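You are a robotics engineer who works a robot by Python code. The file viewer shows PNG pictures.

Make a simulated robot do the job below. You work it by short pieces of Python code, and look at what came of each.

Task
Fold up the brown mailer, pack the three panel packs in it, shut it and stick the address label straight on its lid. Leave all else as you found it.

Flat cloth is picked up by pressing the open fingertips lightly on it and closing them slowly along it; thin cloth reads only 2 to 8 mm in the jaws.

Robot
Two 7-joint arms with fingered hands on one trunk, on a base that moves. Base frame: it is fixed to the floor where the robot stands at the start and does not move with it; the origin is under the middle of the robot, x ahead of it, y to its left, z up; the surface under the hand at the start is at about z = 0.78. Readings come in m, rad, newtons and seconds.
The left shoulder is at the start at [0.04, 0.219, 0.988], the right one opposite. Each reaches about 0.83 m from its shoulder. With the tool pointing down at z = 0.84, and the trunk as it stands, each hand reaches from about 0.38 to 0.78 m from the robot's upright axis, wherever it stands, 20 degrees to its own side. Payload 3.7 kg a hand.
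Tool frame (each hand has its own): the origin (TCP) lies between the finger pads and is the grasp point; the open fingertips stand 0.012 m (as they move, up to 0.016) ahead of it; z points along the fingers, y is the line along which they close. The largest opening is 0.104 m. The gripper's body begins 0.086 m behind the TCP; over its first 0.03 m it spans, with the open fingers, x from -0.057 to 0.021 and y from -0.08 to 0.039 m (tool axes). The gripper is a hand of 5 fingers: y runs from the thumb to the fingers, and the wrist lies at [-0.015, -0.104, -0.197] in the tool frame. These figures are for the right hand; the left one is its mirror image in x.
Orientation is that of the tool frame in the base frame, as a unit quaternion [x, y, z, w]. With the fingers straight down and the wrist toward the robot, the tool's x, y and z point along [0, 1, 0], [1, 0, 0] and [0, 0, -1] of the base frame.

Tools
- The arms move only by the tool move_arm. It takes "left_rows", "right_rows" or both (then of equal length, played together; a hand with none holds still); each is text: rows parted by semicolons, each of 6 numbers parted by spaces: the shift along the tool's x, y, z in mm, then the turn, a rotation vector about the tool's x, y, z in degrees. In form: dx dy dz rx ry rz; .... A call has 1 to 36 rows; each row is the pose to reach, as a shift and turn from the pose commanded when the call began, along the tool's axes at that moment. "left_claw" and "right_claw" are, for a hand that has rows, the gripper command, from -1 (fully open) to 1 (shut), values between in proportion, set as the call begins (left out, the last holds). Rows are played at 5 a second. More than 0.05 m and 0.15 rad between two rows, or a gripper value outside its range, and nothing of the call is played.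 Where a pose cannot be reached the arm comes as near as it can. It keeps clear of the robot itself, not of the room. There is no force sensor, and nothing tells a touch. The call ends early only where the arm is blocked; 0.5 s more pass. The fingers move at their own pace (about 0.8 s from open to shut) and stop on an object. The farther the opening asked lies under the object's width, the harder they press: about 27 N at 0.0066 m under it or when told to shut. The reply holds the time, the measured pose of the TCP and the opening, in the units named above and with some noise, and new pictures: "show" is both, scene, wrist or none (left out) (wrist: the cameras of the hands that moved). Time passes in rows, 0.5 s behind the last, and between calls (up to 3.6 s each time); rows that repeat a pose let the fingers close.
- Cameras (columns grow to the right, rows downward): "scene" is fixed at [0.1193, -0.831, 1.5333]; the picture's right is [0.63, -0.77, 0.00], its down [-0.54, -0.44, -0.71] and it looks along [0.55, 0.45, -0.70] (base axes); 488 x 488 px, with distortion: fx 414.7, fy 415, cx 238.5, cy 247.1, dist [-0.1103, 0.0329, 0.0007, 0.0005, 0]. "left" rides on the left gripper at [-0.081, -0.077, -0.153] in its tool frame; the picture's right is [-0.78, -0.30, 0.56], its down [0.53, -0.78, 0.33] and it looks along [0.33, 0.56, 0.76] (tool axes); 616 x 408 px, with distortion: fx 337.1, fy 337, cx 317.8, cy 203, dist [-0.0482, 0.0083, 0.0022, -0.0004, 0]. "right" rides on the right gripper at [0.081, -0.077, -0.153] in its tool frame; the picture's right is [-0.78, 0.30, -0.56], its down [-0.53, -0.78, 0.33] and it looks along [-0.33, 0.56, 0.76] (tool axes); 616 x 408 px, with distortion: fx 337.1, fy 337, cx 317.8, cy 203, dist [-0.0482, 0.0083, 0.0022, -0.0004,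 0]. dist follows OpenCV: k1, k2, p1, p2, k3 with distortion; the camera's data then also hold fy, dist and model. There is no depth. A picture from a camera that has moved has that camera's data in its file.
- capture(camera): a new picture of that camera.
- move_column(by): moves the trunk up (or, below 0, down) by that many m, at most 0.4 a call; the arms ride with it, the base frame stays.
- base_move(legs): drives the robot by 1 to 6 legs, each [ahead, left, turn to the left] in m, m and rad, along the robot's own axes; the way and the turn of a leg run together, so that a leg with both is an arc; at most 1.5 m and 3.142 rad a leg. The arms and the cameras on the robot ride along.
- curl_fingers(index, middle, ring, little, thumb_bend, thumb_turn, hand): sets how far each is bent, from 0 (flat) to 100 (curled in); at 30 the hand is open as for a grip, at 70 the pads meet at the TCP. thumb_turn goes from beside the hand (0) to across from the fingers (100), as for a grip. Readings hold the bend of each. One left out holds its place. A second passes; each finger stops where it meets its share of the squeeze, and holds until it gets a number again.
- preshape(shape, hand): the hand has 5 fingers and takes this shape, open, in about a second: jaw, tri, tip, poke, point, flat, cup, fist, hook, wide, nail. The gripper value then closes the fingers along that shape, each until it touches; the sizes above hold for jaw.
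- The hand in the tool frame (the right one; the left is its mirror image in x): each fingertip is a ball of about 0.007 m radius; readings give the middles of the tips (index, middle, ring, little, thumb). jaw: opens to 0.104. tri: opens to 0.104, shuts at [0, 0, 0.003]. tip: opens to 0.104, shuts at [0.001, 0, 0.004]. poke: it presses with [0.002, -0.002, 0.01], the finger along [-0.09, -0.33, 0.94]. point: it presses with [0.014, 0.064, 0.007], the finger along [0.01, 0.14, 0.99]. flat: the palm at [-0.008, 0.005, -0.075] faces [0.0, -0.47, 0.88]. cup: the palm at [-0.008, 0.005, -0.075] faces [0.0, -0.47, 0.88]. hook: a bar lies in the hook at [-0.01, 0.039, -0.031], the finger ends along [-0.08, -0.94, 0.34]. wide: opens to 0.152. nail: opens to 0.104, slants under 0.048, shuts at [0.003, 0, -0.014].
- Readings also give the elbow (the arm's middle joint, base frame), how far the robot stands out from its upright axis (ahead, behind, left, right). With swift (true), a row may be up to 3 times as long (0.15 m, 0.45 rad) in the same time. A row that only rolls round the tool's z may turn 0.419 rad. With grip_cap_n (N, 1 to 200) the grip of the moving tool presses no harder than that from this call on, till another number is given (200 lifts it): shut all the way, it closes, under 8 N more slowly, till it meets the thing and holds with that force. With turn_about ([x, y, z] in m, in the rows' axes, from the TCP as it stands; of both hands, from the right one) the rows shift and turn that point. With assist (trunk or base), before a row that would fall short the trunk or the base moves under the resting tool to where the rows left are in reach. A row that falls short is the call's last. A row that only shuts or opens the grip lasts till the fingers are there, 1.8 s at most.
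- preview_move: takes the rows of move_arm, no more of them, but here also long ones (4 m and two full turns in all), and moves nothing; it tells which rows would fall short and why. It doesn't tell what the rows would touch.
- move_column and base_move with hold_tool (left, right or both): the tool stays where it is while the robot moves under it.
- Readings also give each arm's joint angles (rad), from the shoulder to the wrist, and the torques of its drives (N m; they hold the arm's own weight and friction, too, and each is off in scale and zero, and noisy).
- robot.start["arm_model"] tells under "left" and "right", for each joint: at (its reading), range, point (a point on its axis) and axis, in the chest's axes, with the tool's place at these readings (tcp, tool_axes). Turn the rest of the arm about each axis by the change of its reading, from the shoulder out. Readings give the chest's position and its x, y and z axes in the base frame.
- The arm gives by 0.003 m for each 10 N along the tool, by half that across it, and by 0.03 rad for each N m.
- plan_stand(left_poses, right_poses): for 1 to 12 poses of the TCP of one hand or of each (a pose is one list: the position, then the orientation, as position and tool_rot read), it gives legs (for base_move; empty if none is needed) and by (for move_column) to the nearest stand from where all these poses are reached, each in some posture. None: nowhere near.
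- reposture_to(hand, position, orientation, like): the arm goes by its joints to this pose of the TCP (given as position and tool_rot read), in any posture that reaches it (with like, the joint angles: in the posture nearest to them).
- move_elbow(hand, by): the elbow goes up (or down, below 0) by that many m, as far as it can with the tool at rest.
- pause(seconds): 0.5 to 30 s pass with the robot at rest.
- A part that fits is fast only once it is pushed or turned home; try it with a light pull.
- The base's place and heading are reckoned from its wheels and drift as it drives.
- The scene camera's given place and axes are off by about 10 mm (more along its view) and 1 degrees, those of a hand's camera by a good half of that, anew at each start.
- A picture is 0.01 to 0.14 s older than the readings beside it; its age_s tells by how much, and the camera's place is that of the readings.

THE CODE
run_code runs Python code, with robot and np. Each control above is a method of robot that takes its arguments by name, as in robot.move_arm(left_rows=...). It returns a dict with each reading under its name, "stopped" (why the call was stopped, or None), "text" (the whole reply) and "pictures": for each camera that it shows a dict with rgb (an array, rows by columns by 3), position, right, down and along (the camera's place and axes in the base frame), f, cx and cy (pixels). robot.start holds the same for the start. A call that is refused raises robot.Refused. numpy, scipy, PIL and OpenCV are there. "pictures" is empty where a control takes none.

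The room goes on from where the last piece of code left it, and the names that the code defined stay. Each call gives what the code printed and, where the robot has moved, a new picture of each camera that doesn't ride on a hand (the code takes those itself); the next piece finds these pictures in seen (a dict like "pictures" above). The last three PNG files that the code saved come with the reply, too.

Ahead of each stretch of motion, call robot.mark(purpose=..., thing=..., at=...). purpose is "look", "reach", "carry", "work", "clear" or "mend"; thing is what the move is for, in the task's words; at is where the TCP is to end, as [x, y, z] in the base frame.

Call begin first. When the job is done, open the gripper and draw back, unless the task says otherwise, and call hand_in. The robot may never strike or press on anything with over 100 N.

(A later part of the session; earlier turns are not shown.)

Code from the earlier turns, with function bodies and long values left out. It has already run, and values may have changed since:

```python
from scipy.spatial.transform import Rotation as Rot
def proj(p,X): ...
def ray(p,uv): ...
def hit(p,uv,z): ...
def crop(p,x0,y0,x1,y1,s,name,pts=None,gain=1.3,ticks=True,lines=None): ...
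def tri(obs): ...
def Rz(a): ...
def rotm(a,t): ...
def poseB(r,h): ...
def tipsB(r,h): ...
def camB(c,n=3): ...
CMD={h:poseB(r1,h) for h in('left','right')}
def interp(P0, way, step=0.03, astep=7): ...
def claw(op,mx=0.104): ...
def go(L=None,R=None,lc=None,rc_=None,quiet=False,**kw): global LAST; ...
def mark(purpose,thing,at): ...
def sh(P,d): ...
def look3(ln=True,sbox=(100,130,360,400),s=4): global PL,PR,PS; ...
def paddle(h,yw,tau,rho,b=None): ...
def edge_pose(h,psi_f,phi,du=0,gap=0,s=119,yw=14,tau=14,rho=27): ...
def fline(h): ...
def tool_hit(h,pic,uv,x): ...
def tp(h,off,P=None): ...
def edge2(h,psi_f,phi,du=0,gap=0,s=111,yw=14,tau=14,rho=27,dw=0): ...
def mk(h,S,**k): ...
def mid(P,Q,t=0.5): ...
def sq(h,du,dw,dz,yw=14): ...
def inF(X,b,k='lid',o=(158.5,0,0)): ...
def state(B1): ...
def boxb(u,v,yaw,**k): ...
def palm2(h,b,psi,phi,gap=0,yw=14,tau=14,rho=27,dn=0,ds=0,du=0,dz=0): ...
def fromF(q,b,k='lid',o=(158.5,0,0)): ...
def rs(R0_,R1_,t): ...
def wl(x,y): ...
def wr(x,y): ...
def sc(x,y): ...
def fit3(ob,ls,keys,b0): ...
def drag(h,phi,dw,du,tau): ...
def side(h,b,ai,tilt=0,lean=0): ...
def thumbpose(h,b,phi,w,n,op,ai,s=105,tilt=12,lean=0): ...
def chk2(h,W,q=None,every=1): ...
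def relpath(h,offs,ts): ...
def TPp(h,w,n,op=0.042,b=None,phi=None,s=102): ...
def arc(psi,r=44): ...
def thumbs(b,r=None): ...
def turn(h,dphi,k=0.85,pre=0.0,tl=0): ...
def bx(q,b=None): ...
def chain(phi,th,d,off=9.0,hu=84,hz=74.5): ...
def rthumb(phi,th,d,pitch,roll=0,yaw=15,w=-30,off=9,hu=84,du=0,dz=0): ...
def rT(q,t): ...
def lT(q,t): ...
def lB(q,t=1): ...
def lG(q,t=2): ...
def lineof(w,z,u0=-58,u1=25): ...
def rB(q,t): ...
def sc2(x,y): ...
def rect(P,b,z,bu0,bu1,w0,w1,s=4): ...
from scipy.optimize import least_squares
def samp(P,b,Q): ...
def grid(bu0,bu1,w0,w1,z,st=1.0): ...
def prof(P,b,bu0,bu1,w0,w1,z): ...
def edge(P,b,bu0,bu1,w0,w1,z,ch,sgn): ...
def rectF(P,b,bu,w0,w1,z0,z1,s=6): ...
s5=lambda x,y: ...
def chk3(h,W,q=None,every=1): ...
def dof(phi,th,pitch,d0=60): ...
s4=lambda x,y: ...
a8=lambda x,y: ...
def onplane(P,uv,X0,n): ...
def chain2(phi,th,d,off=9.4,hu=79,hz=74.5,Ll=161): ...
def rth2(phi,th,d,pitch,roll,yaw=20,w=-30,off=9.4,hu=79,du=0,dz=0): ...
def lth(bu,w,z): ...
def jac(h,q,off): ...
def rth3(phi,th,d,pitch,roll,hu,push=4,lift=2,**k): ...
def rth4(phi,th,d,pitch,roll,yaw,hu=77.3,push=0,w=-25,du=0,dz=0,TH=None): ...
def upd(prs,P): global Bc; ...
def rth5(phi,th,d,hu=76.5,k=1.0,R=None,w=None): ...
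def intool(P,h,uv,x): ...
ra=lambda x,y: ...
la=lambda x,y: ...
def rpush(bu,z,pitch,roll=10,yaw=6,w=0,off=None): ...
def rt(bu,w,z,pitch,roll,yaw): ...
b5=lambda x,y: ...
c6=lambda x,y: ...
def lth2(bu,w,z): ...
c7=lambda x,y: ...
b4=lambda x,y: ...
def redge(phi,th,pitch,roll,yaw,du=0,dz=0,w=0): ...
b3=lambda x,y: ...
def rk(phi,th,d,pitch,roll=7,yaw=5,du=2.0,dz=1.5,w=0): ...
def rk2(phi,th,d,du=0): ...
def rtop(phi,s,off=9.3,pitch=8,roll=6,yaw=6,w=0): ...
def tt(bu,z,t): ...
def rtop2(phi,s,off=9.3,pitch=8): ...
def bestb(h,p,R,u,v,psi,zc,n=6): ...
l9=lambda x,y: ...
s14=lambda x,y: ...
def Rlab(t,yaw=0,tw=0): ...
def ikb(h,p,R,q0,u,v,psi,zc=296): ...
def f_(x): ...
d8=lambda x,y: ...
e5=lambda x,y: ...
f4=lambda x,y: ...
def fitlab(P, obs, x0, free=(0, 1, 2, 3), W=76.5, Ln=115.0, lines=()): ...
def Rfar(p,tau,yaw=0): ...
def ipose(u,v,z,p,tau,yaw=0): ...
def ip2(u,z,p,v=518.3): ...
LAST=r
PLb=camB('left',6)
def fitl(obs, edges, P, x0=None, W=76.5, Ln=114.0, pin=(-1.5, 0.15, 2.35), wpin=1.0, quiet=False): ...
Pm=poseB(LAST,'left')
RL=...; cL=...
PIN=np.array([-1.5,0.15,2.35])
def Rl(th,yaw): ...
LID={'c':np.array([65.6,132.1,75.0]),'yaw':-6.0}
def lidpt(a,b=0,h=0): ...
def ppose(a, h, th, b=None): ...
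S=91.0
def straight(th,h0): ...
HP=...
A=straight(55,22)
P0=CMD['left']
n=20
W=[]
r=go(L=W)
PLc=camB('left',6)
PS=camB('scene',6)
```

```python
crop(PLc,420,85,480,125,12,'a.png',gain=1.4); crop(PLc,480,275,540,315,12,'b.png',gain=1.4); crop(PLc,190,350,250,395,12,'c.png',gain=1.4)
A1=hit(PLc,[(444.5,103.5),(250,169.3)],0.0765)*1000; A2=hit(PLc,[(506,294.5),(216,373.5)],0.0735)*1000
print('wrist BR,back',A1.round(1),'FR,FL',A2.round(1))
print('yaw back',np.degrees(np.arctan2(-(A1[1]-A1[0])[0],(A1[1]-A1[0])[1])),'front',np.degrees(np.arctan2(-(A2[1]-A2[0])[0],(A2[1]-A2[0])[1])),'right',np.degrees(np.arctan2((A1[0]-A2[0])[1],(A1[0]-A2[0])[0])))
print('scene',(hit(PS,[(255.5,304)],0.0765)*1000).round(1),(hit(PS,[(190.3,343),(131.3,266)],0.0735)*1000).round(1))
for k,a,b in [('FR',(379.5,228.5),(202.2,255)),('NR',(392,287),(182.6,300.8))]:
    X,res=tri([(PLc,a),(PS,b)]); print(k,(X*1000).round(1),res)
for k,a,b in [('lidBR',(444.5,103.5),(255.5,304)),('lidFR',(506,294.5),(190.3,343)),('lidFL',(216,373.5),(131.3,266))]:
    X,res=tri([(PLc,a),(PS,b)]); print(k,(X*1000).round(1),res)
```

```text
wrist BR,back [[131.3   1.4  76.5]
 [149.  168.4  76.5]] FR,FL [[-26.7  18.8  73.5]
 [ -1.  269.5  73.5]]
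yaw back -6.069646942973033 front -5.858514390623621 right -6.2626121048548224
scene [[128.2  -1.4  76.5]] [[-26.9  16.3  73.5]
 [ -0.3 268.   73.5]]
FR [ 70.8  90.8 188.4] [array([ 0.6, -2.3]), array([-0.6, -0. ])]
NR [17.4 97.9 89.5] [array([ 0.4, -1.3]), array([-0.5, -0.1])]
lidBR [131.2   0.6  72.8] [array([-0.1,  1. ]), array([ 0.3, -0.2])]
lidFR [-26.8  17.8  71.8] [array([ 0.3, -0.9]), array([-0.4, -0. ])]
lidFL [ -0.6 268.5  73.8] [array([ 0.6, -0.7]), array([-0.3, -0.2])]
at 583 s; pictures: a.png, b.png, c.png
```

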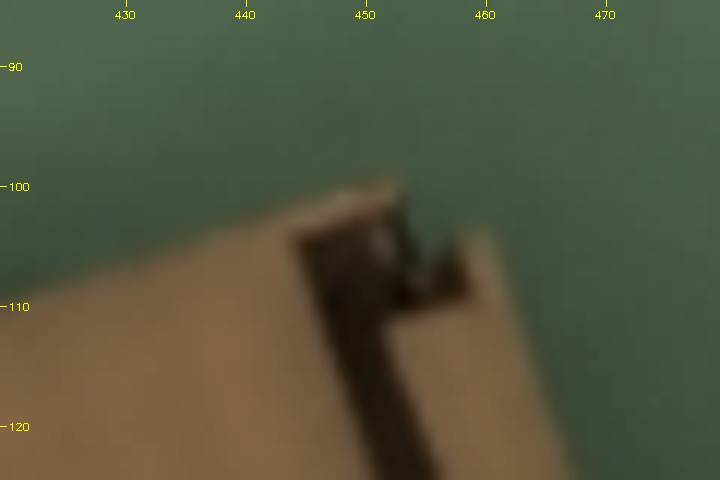

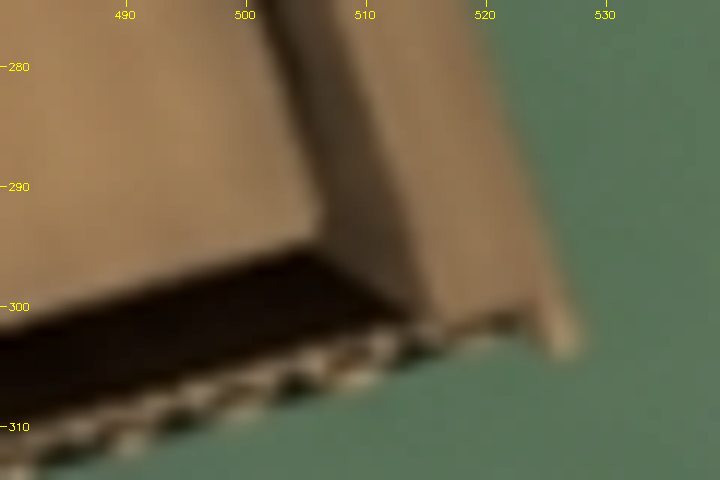

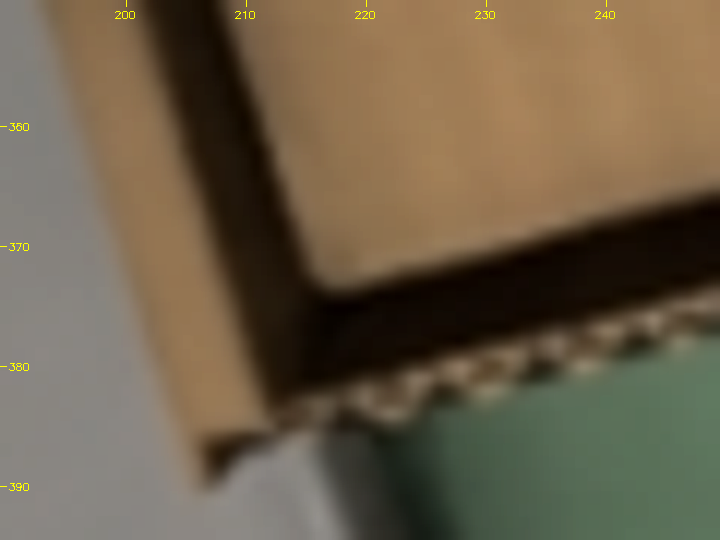

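```python
crop(PLc,295,275,405,325,14,'a.png',gain=1.2); crop(PS,155,238,210,308,14,'b.png',gain=1.1)
LID['c']=np.array([65,134.8,74.3]); LID['yaw']=-6.05
def inlid(X): return (np.atleast_2d(X)*1000-LID['c'])@Rz(np.radians(LID['yaw']))
def edge3(Pw,e1,e2,Ps,uvs):
    d=ray(Pw,[e1,e2]); n=np.cross(d[0],d[1]); n/=np.linalg.norm(n)
    return np.array([onplane(Ps,uv,Pw['position'],n) for uv in uvs])
E=edge3(PLc,(392,287),(307,313),PS,[(182.6,300.8),(163.6,278.2)]); print(inlid(E).round(1),np.linalg.norm(E[0]-E[1]))
E=edge3(PLc,(379.5,228.5),(272,263),PS,[(202.2,255),(192,244)]); print(inlid(E).round(1))
print('pinch',inlid(tipsB(LAST,'left')[[0,4]].mean(0)).round(1))
print('wrist only, z=89.5',inlid(hit(PLc,[(392,287),(307,313)],0.0895)).round(1))
print('scene only',inlid(hit(PS,[(182.6,300.8),(163.6,278.2)],0.0895)).round(1))
```

```text
[[-43.6 -44.3  17.6]
 [-44.8  31.5  19.1]] 0.07587184805211476
[[  9.7 -46.6 117.3]
 [  9.3 -10.9 119.4]]
pinch [[-5.3 -5.4 97.6]]
wrist only, z=89.5 [[-44.3 -41.1  15.2]
 [-45.8  28.6  15.2]]
scene only [[-42.7 -42.5  15.2]
 [-43.5  34.9  15.2]]
at 583 s; pictures: a.png, b.png
```

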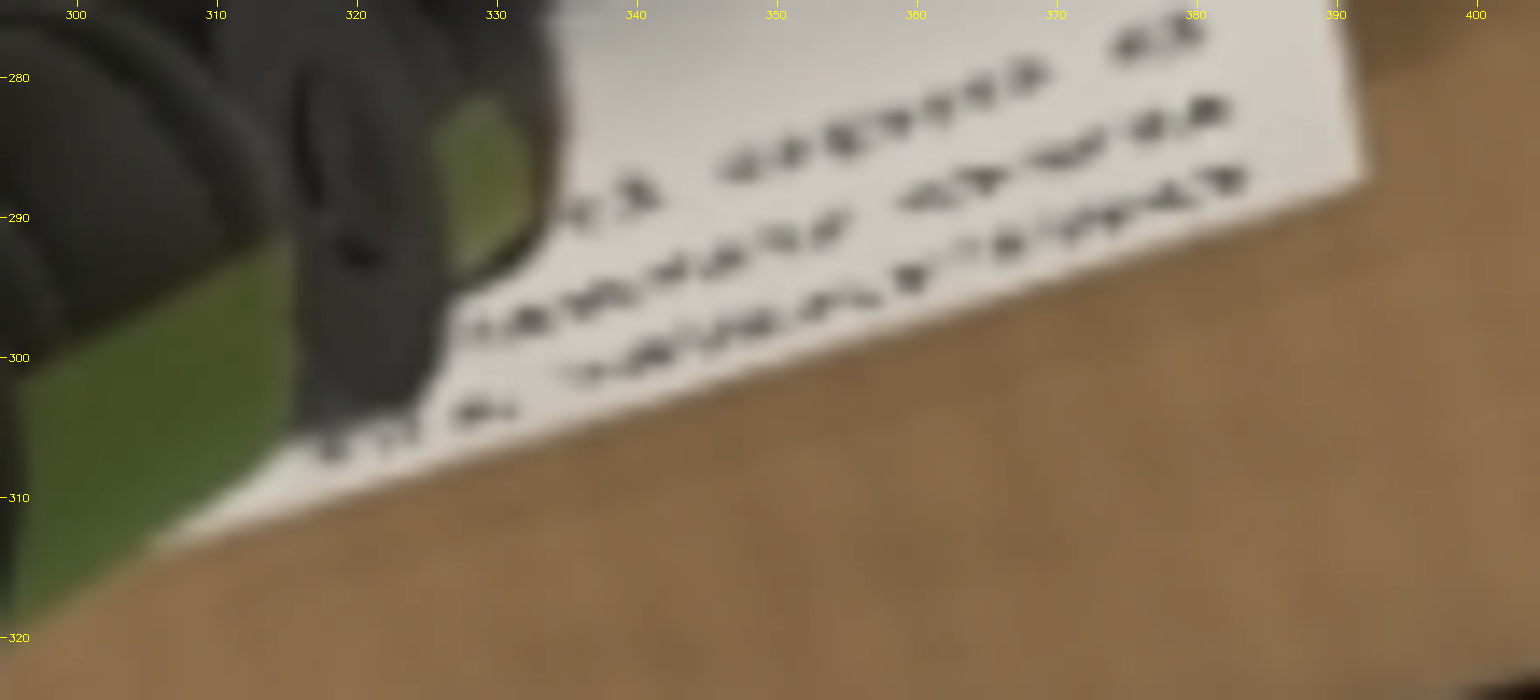

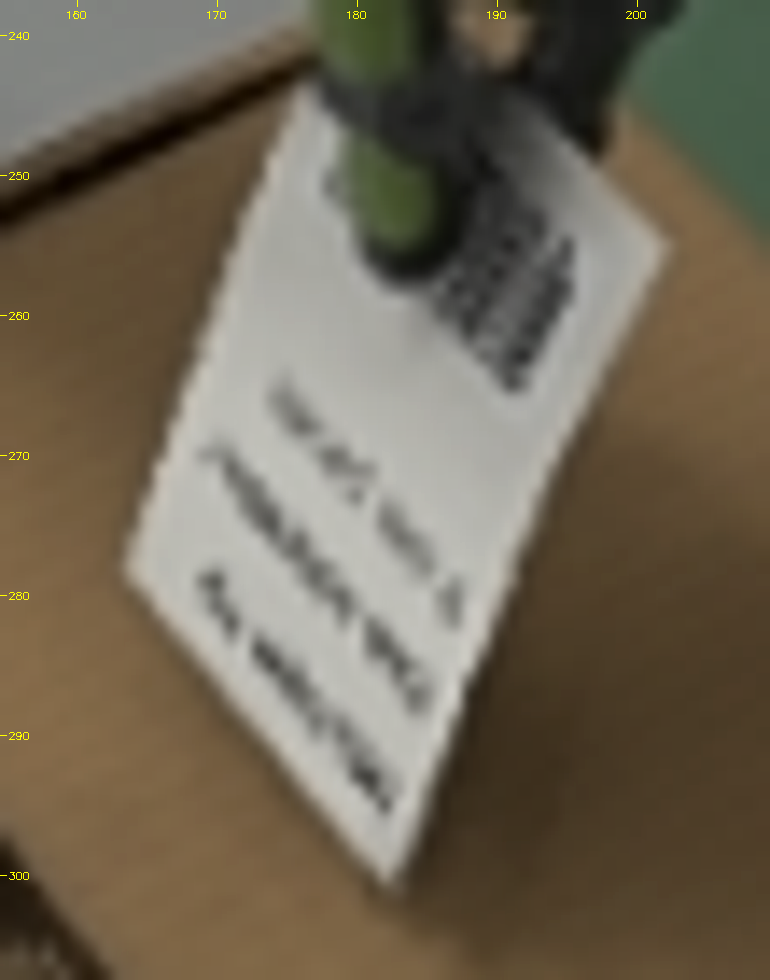

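```python
PIN=np.array([-1.25,0.1,3.6])
def lay(f3,f2,th,dh=0,da=0):
    c=lambda x:np.cos(np.radians(x)); s=lambda x:np.sin(np.radians(x))
    a=-57+38*c(f3)+38*c(f2)+14.2*c(th)+da; h=38*s(f3)+38*s(f2)+14.2*s(th)+dh-0.019*a-1.0
    R=Rl(th,LID['yaw']-0.75)@RL.T
    return ((lidpt(a,-0.9,h)-R@PIN)/1000,R)
W=[lay(67,65,55,12,6),lay(67,65,55,6,1),lay(67,65,55,2),lay(67,65,55,0),lay(64,63,55,-0.3),lay(58,60,54.5,-0.3),lay(51,56,54,-0.3),lay(43,52,53.5,-0.3),lay(35,48,53,-0.3)]
for P in W: print(inlid(P[0]+P[1]@PIN/1000).round(1))
mark('work','address label',lay(0,2,50)[0])
r=go(L=W); print(r['left_bend'],np.array(r['left_fingertips'])[[0,4]]*1000)
PLc=camB('left',6); crop(PLc,180,180,460,400,5,'b.png',gain=1.2)
PS=camB('scene',6); crop(PS,120,200,270,350,7,'a.png',gain=1.2);
```

```text
[[-11.9  -0.9  92.1]]
[[-16.9  -0.9  86.1]]
[[-17.9  -0.9  82.1]]
[[-17.9  -0.9  80.1]]
[[-14.9  -0.9  78.3]]
[[-9.6 -0.9 75.4]]
[[-3.5 -0.9 71.2]]
[[ 2.6 -0.9 66. ]]
[[ 8.1 -0.9 60.1]]
left p [ 74.5 135.3 137.4] err [0.  0.1 0.3] [-0.2  0.1 -0.2] open 0.0002 q [ 1.48  0.74 -1.19  1.13  1.29 -1.6   1.58] elb [ 24. 483. 286.]
   tips [[78.0, 132.5, 131.0], [100.8, 159.3, 183.8], [100.2, 176.7, 187.2], [99.8, 190.0, 189.8], [68.0, 133.9, 138.4]] tq [16.   2.3  3.5  1.7 -0.1  0.2 -0.1]
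[70.0, 100.0, 100.0, 100.0, 70.0, 100.0] [[-1.8  6.3  4.3]
 [-0.7 -6.1  2.9]]
at 585 s; pictures: scene, b.png, a.png
```

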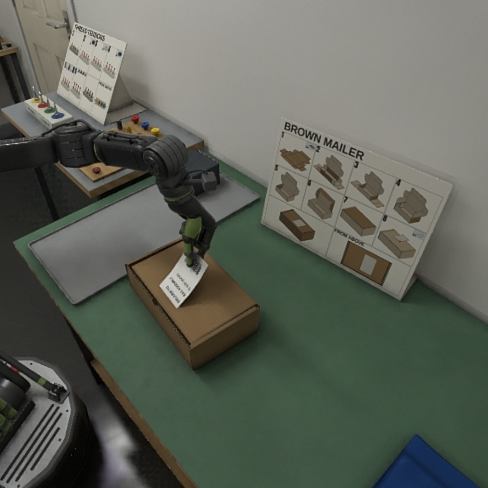

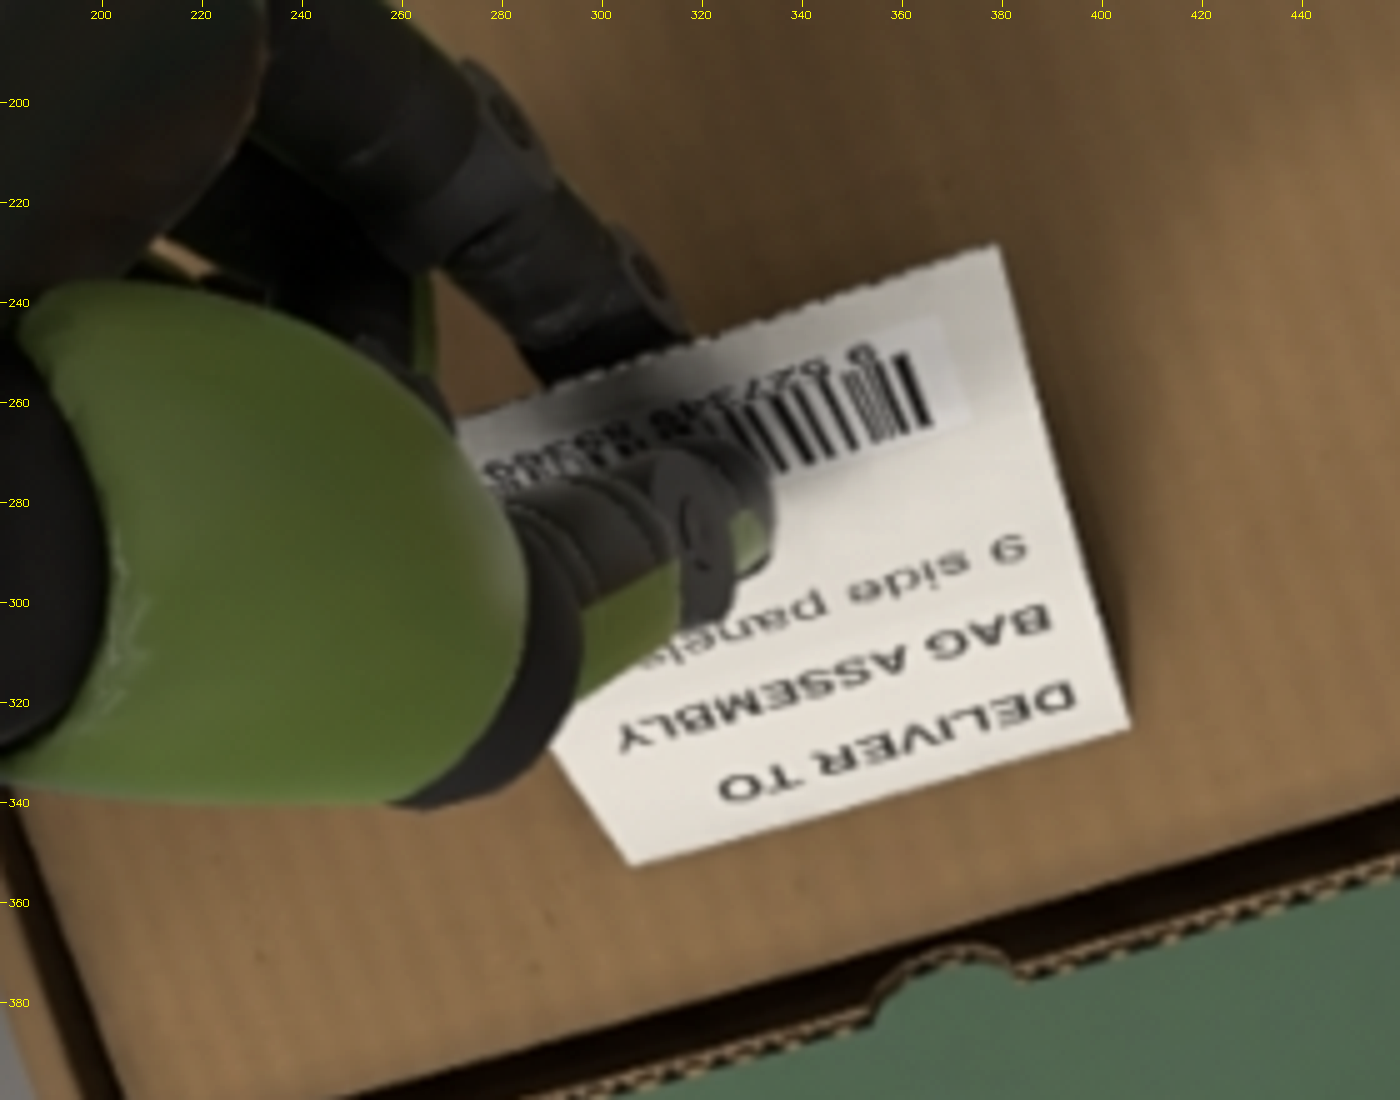

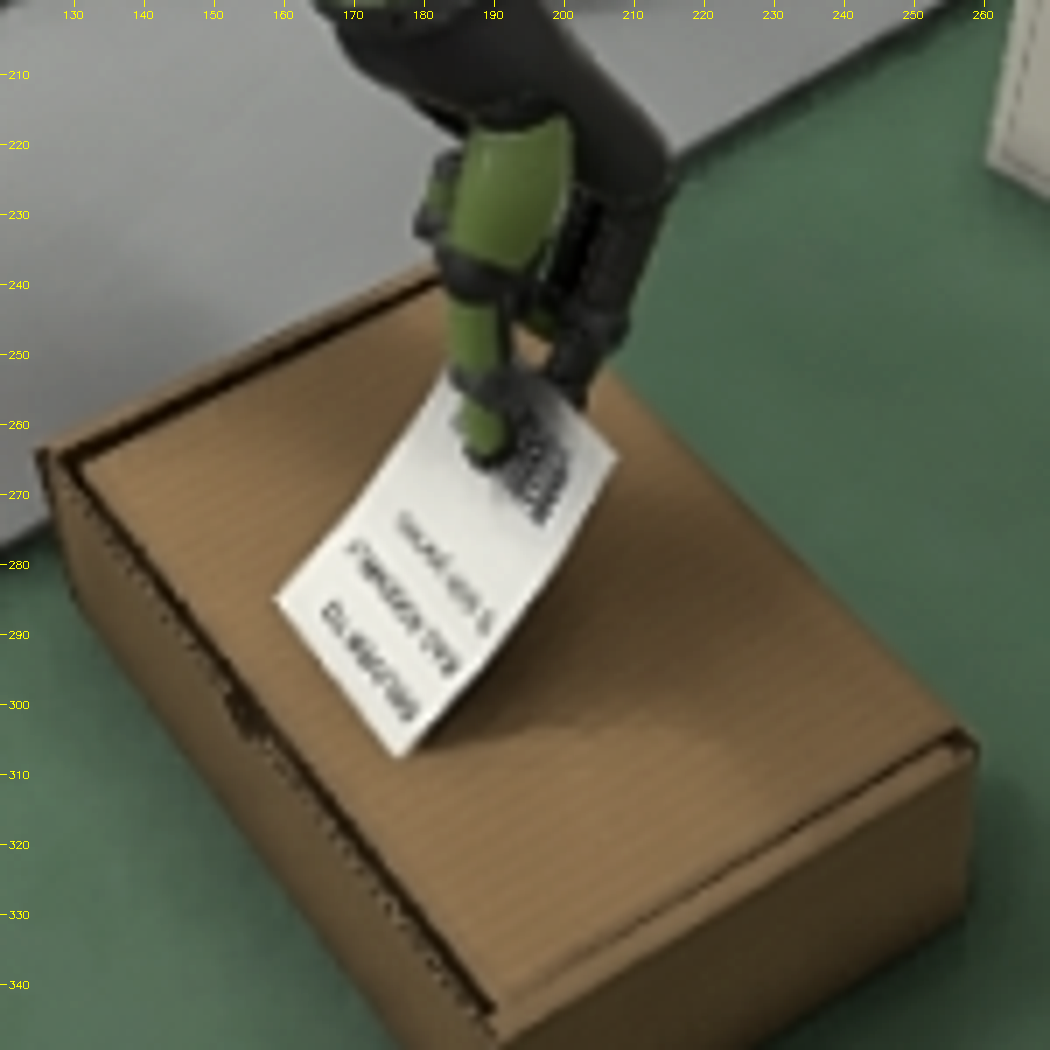

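```python
E=inlid(hit(PLc,[(405.7,324.8),(306,352.5)],0.0735)); print(E.round(1),np.degrees(np.arctan2(-(E[1]-E[0])[0],(E[1]-E[0])[1])))
E=inlid(hit(PS,[(176.4,307.9),(158.5,285)],0.0735)); print(E.round(1),np.degrees(np.arctan2(-(E[1]-E[0])[0],(E[1]-E[0])[1])))
E=edge3(PLc,(405.7,324.8),(306,352.5),PS,[(176.4,307.9),(158.5,285)]); print(inlid(E).round(1),np.linalg.norm(E[0]-E[1]))
print('lid front',inlid(hit(PLc,[(459,339.5),(248,398.5)],0.0735)).round(1))
```

```text
[[-58.5 -37.3  -0.8]
 [-57.7  38.   -0.8]] -0.5926125154597088
[[-57.1 -38.8  -0.8]
 [-56.6  38.2  -0.8]] -0.37908585913618187
[[-57.7 -40.2   1.1]
 [-57.1  36.9   0.7]] 0.07708748523209766
lid front [[-79.3 -69.5  -0.8]
 [-79.6  92.5  -0.8]]
at 585 s; pictures: none, as the robot has not moved
```

```python
W=[lay(27,44,52.5,-0.3),lay(19,40,52,-0.3),lay(11,36,51.5,-0.3),lay(4,31,51,-0.3),lay(0,24,50.5,-0.3),lay(0,16,50,0),lay(0,9,50,0.3),lay(0,4,50,0.6)]
for P in W: print(inlid(P[0]+P[1]@PIN/1000).round(1),((P[0]*1000+HP@P[1].T)[:3,2]-75).round(1))
r=go(L=W); print(r['left_bend'],np.array(r['left_fingertips'])[[0,4]]*1000)
PLc=camB('left',6); crop(PLc,180,180,460,408,5,'b.png',gain=1.2)
PS=camB('scene',6); crop(PS,120,200,270,350,7,'a.png',gain=1.2);
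```

```text
[[12.8 -0.9 53.6]] [50.6 59.2 71.9]
[[16.8 -0.9 46.7]] [43.6 52.1 64.6]
[[19.9 -0.9 39.4]] [36.3 44.6 57. ]
[[22.4 -0.9 32. ]] [28.8 37.  49.2]
[[24.7 -0.9 25.1]] [21.9 30.  42. ]
[[26.7 -0.9 20.4]] [17.1 25.  36.9]
[[27.7 -0.9 16.1]] [12.8 20.8 32.7]
[[28.  -0.9 13.1]] [ 9.9 17.8 29.7]
left p [ 93.9 131.9  89.8] err [-0.5 -1.1 -0.2] [-0.1  0.1  0.2] open 0.0002 q [ 1.4   0.71 -1.18  0.98  1.3  -1.52  1.48] elb [ 21. 477. 263.]
   tips [[97.0, 129.2, 83.2], [122.5, 155.7, 134.9], [122.0, 173.1, 138.5], [121.6, 186.4, 141.3], [87.4, 130.4, 91.2]] tq [16.9  3.4  3.3  2.3  0.   0.3 -0.1]
[70.0, 100.0, 100.0, 100.0, 70.0, 100.0] [[-1.8  6.3  4.3]
 [-0.7 -6.1  2.9]]
at 587 s; pictures: scene, b.png, a.png
```

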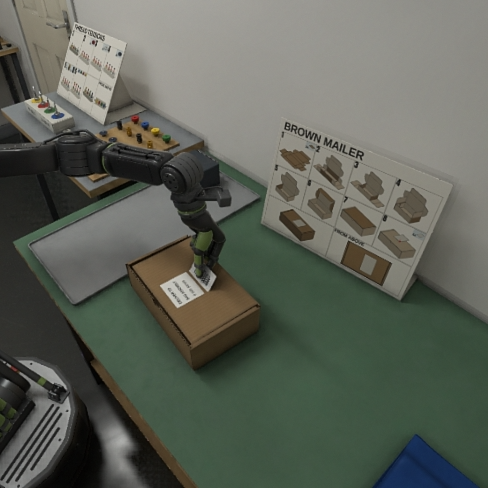

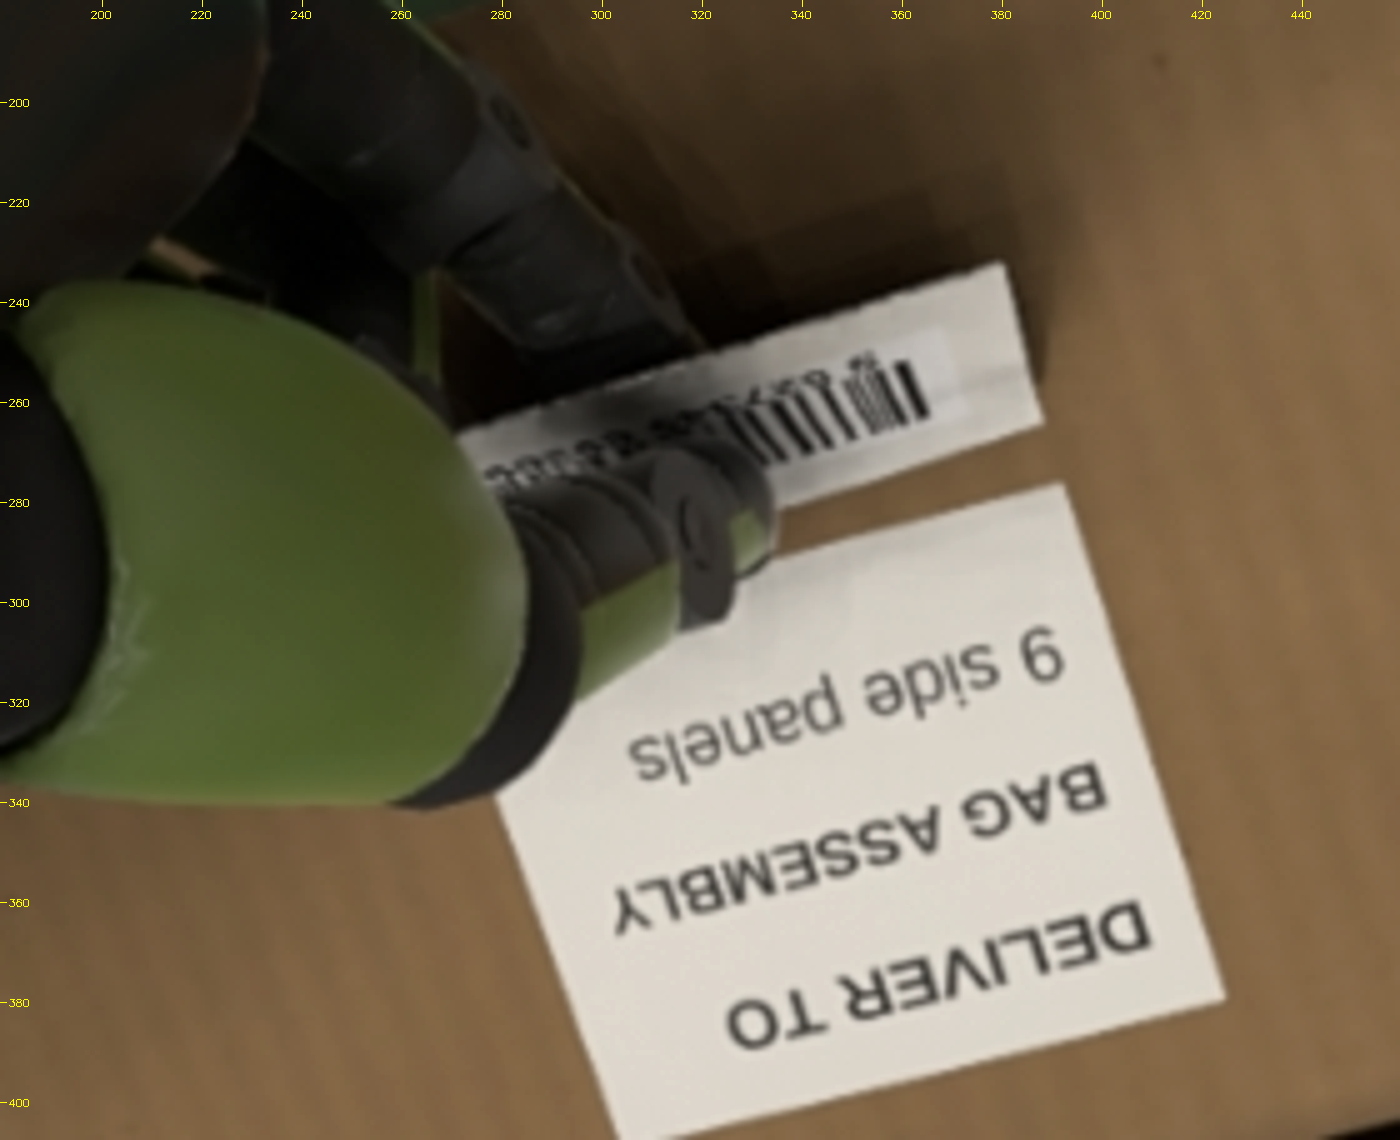

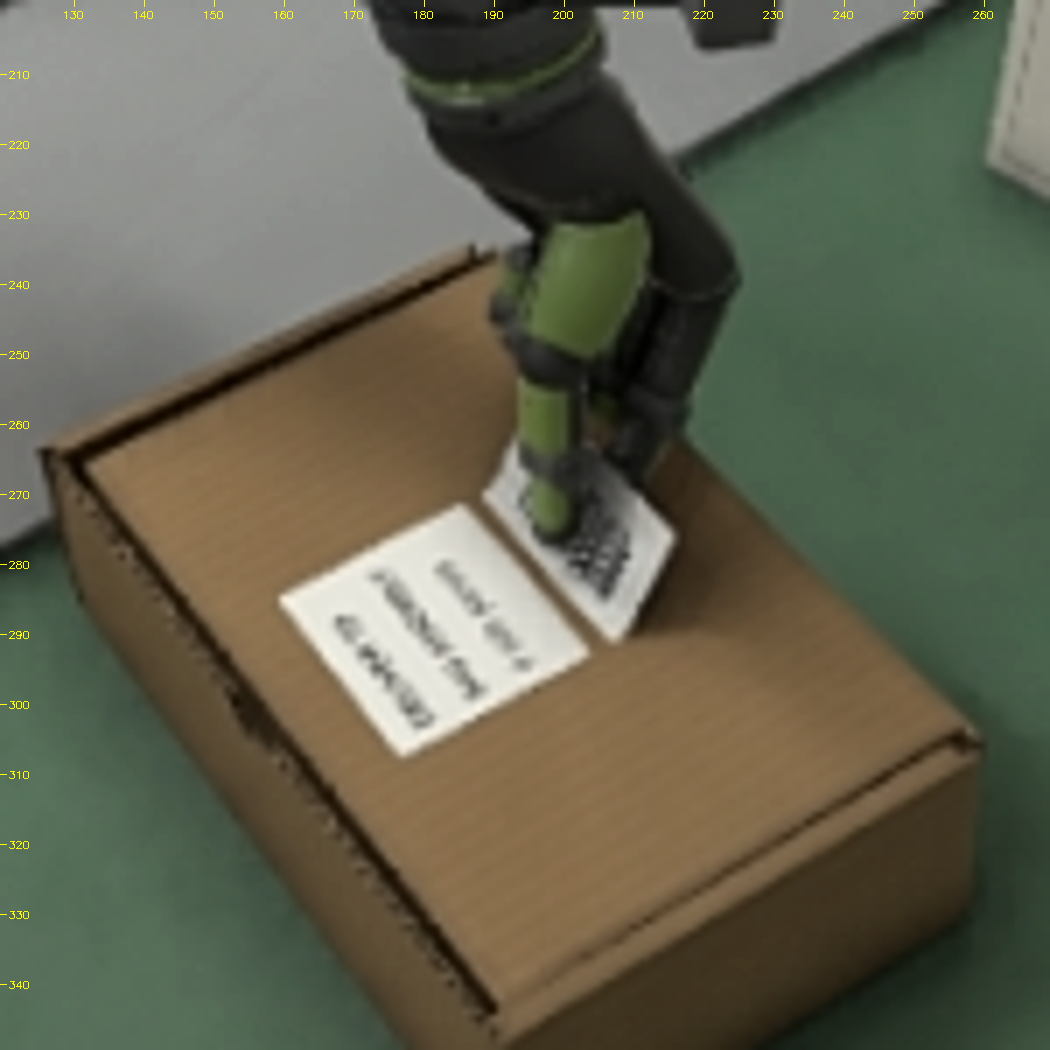

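```python
P0=CMD['left']
def mv(P,a,b,h): return (P[0]+Rz(np.radians(LID['yaw']))@np.array([a,b,h])/1000,P[1])
mark('clear','address label',mv(P0,42,0,9)[0])
W=[mv(P0,0,0,0.7),mv(P0,0,0,1.8),mv(P0,1,0,3),mv(P0,6,0,3.5),mv(P0,14,0,3.8),mv(P0,24,0,4),mv(P0,34,0,4.5),mv(P0,42,0,6)]
r=go(L=W,lc=claw(0.010)); print(r['left_bend'],np.array(r['left_fingertips'])[[0,4]]*1000)
print(inlid(tipsB(r,'left')[[0,4]]).round(1))
PLc=camB('left',6); crop(PLc,180,180,460,408,5,'b.png',gain=1.2)
PS=camB('scene',6); crop(PS,120,200,270,350,7,'a.png',gain=1.2);
```

```text
left p [135.6 128.5  96.3] err [-0.7 -0.1  0.3] [-0.1  0.1  0.1] open 0.01 q [ 1.46  0.61 -1.17  0.67  1.29 -1.5   1.26] elb [  3. 445. 276.]
   tips [[142.1, 126.8, 88.8], [164.2, 152.3, 141.4], [163.7, 169.7, 145.0], [163.4, 183.0, 147.7], [125.4, 127.4, 100.5]] tq [17.2  2.7  2.   2.5  0.   0.2 -0.1]
[69.0, 100.0, 100.0, 100.0, 67.0, 100.0] [[ -1.1   9.6   2.9]
 [ -0.4 -10.7   2.6]]
[[77.5  0.2 14.5]
 [60.9 -1.  26.2]]
at 590 s; pictures: scene, b.png, a.png
```

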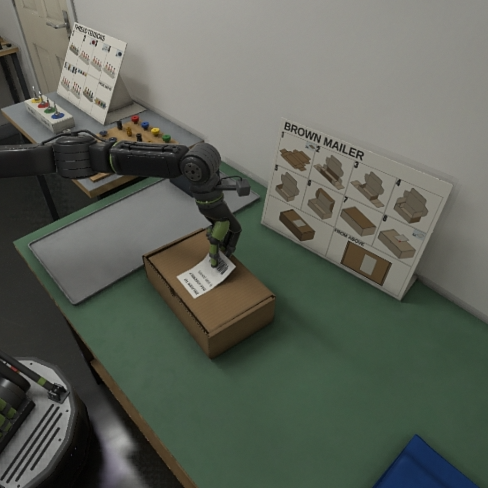

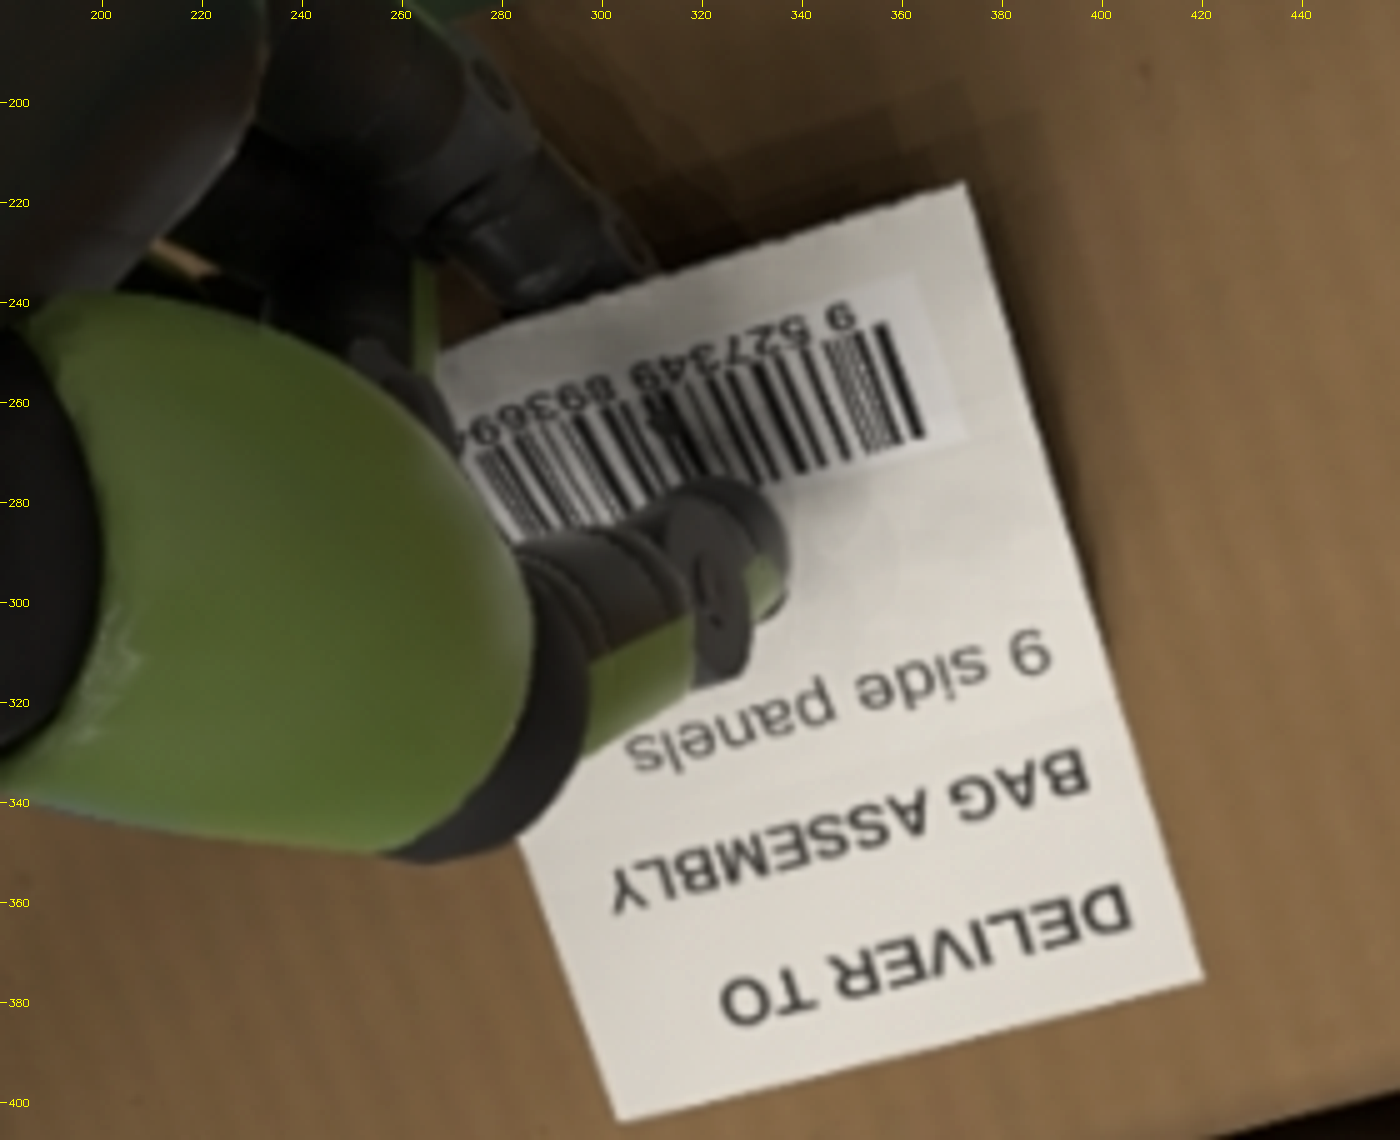

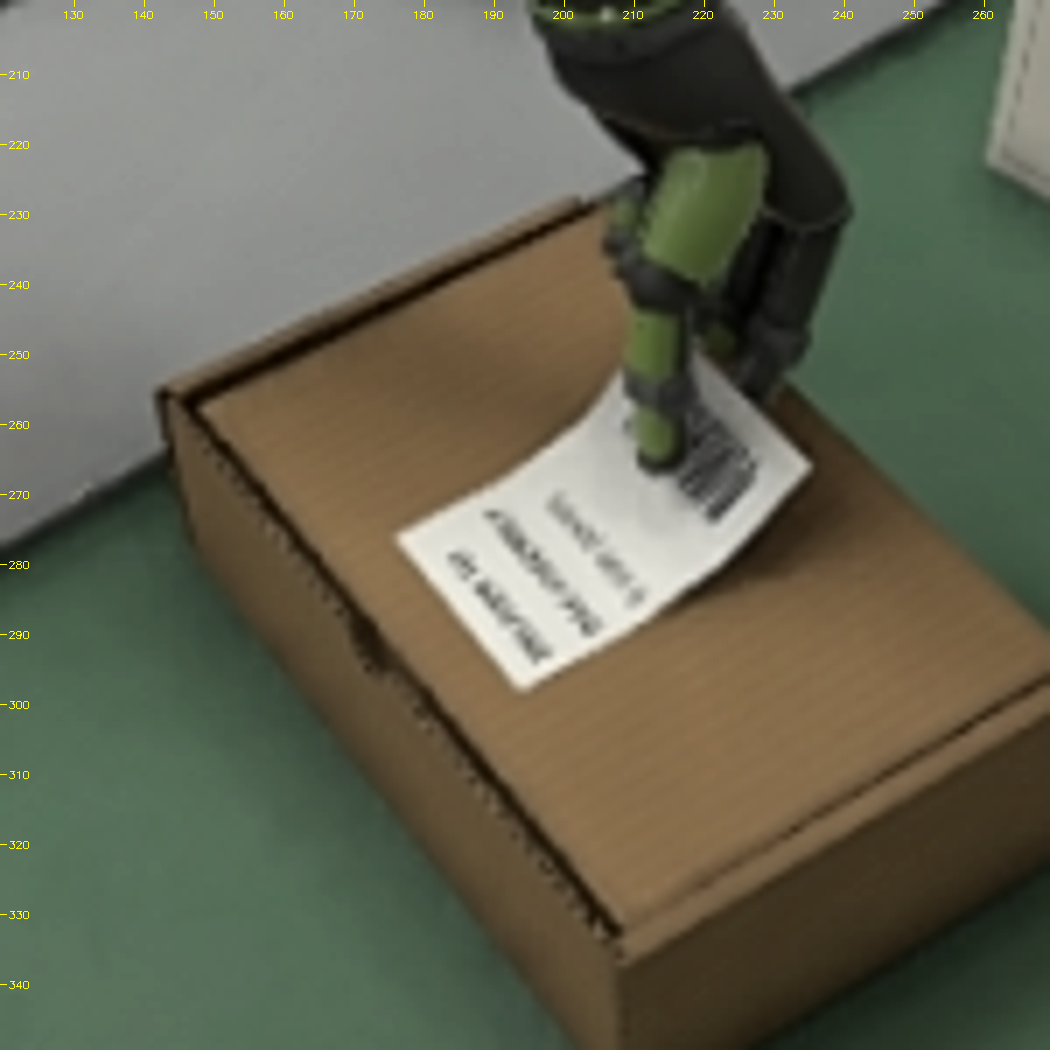

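```python
E=hit(PLc,[(420.3,375.5),(303.5,403.7)],0.0735); print(inlid(E).round(1))
Es=hit(PS,[(194.2,298.2),(176,276.2)],0.0735); print(inlid(Es).round(1))
Ls=hit(PS,[(208,332.2),(147.6,257.5)],0.0735); print('lid front corners',inlid(Ls).round(1))
d=E[1]-E[0]; yw=np.degrees(np.arctan2(-d[0],d[1])); print(yw)
LAB={'c':(E.mean(0)*1000+Rz(np.radians(yw))@[57,0,0.8]),'yaw':yw}; print(LAB)
LID=dict(LAB)
print(inlid(tipsB(LAST,'left')[[0,4]]).round(1))
X,res=tri([(PLc,(372.8,215.8)),(PS,(235.3,266))]); print('FR',inlid(X).round(1),res)
def hpose(off,a,b,h,p,tau=20): 
    R=Rfar(p,tau,LID['yaw']); return ((lidpt(a,b,h)-R@np.array(off))/1000,R)
IO=np.array(LAST['left_fingertips'][0])*1000
print((Rz(np.radians(-LID['yaw']))@CMD['left'][1]).round(2)); print(Rfar(-38,20).round(2))
A=hpose(IO,39.5,0,18,12)
chk2('left',interp(CMD['left'],[(A[0],A[1],8)]),every=4)
```

```text
[[-13.9 -35.3  -0.8]
 [-12.   40.1  -0.8]]
[[-14.1 -38.7  -0.8]
 [-13.1  38.   -0.8]]
lid front corners [[ -38.1 -126.9   -0.8]
 [ -36.4  127.8   -0.8]]
-7.457044150287774
{'c': array([108.917, 131.17 ,  74.3  ]), 'yaw': np.float64(-7.457044150287774)}
[[33.4 -0.  14.5]
 [16.9 -1.6 26.2]]
FR [[ 49.3 -37.5  29. ]] [array([ 0.4, -0.9]), array([-0.2, -0. ])]
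[[-0.28  0.82 -0.51]
 [ 0.94  0.12 -0.33]
 [-0.21 -0.57 -0.8 ]]
[[-0.21  0.79 -0.58]
 [ 0.94  0.   -0.34]
 [-0.27 -0.62 -0.74]]
  [137. 129.  95.] [ 1.4   0.8  -1.29  1.22  0.98 -1.35  1.57] e 0.0000 m 0.66 elb [ 33. 498. 265.]
  [139. 129.  93.] [ 1.36  0.86 -1.42  1.52  0.54 -1.31  1.82] e 0.0000 m 0.70 elb [ 38. 520. 255.]
 max step 0.18
at 590 s; pictures: none, as the robot has not moved
```

```python
LID={'c':np.array([108.6,130.2,74.3]),'yaw':-6.9}
mark('mend','address label',hpose(IO,37,0,14,12)[0])
r=robot.curl_fingers(thumb_bend=55,hand='left'); LAST=r
print(r['left_bend'],np.array(r['left_fingertips'])[[0,4]]*1000)
IO=np.array(r['left_fingertips'][0])*1000
P0=CMD['left']; X0=P0[0]+P0[1]@IO/1000; R1=Rfar(10,20,LID['yaw']+3); X1=lidpt(37.5,0.5,20)/1000
W=[]
for i in range(1,9):
    t=i/8; R=rs(P0[1],R1,t); W.append((X0+(X1-X0)*t-R@IO/1000,R))
r=go(L=W); print(r['left_bend'],np.array(r['left_fingertips'])[[0,4]]*1000)
print(inlid(tipsB(r,'left')[[0,4]]).round(1))
PLc=camB('left',6); crop(PLc,180,180,460,408,5,'b.png',gain=1.2)
PS=camB('scene',6); crop(PS,135,200,285,350,7,'a.png',gain=1.2);
```

```text
[66.0, 100.0, 100.0, 100.0, 58.0, 100.0] [[ -1.6  11.4   4.2]
 [  2.4 -27.3   3. ]]
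left p [133.4 130.4  96.5] err [-0.9  0.5  0.2] [-0.1  0.2 -0.1] open 0.0228 q [ 1.41  0.85 -1.44  1.5   0.6  -1.37  1.86] elb [ 32. 514. 261.]
   tips [[145.0, 126.7, 95.2], [124.8, 159.4, 146.5], [123.5, 177.1, 147.2], [122.6, 190.7, 147.9], [107.3, 133.5, 88.3]] tq [15.4  1.9  4.4  0.3 -0.8  0.  -0.2]
[67.0, 100.0, 100.0, 100.0, 58.0, 100.0] [[ -1.6  11.4   4.2]
 [  2.4 -27.3   3. ]]
[[36.5  0.9 20.9]
 [-1.7  3.1 14. ]]
at 593 s; pictures: scene, b.png, a.png
```

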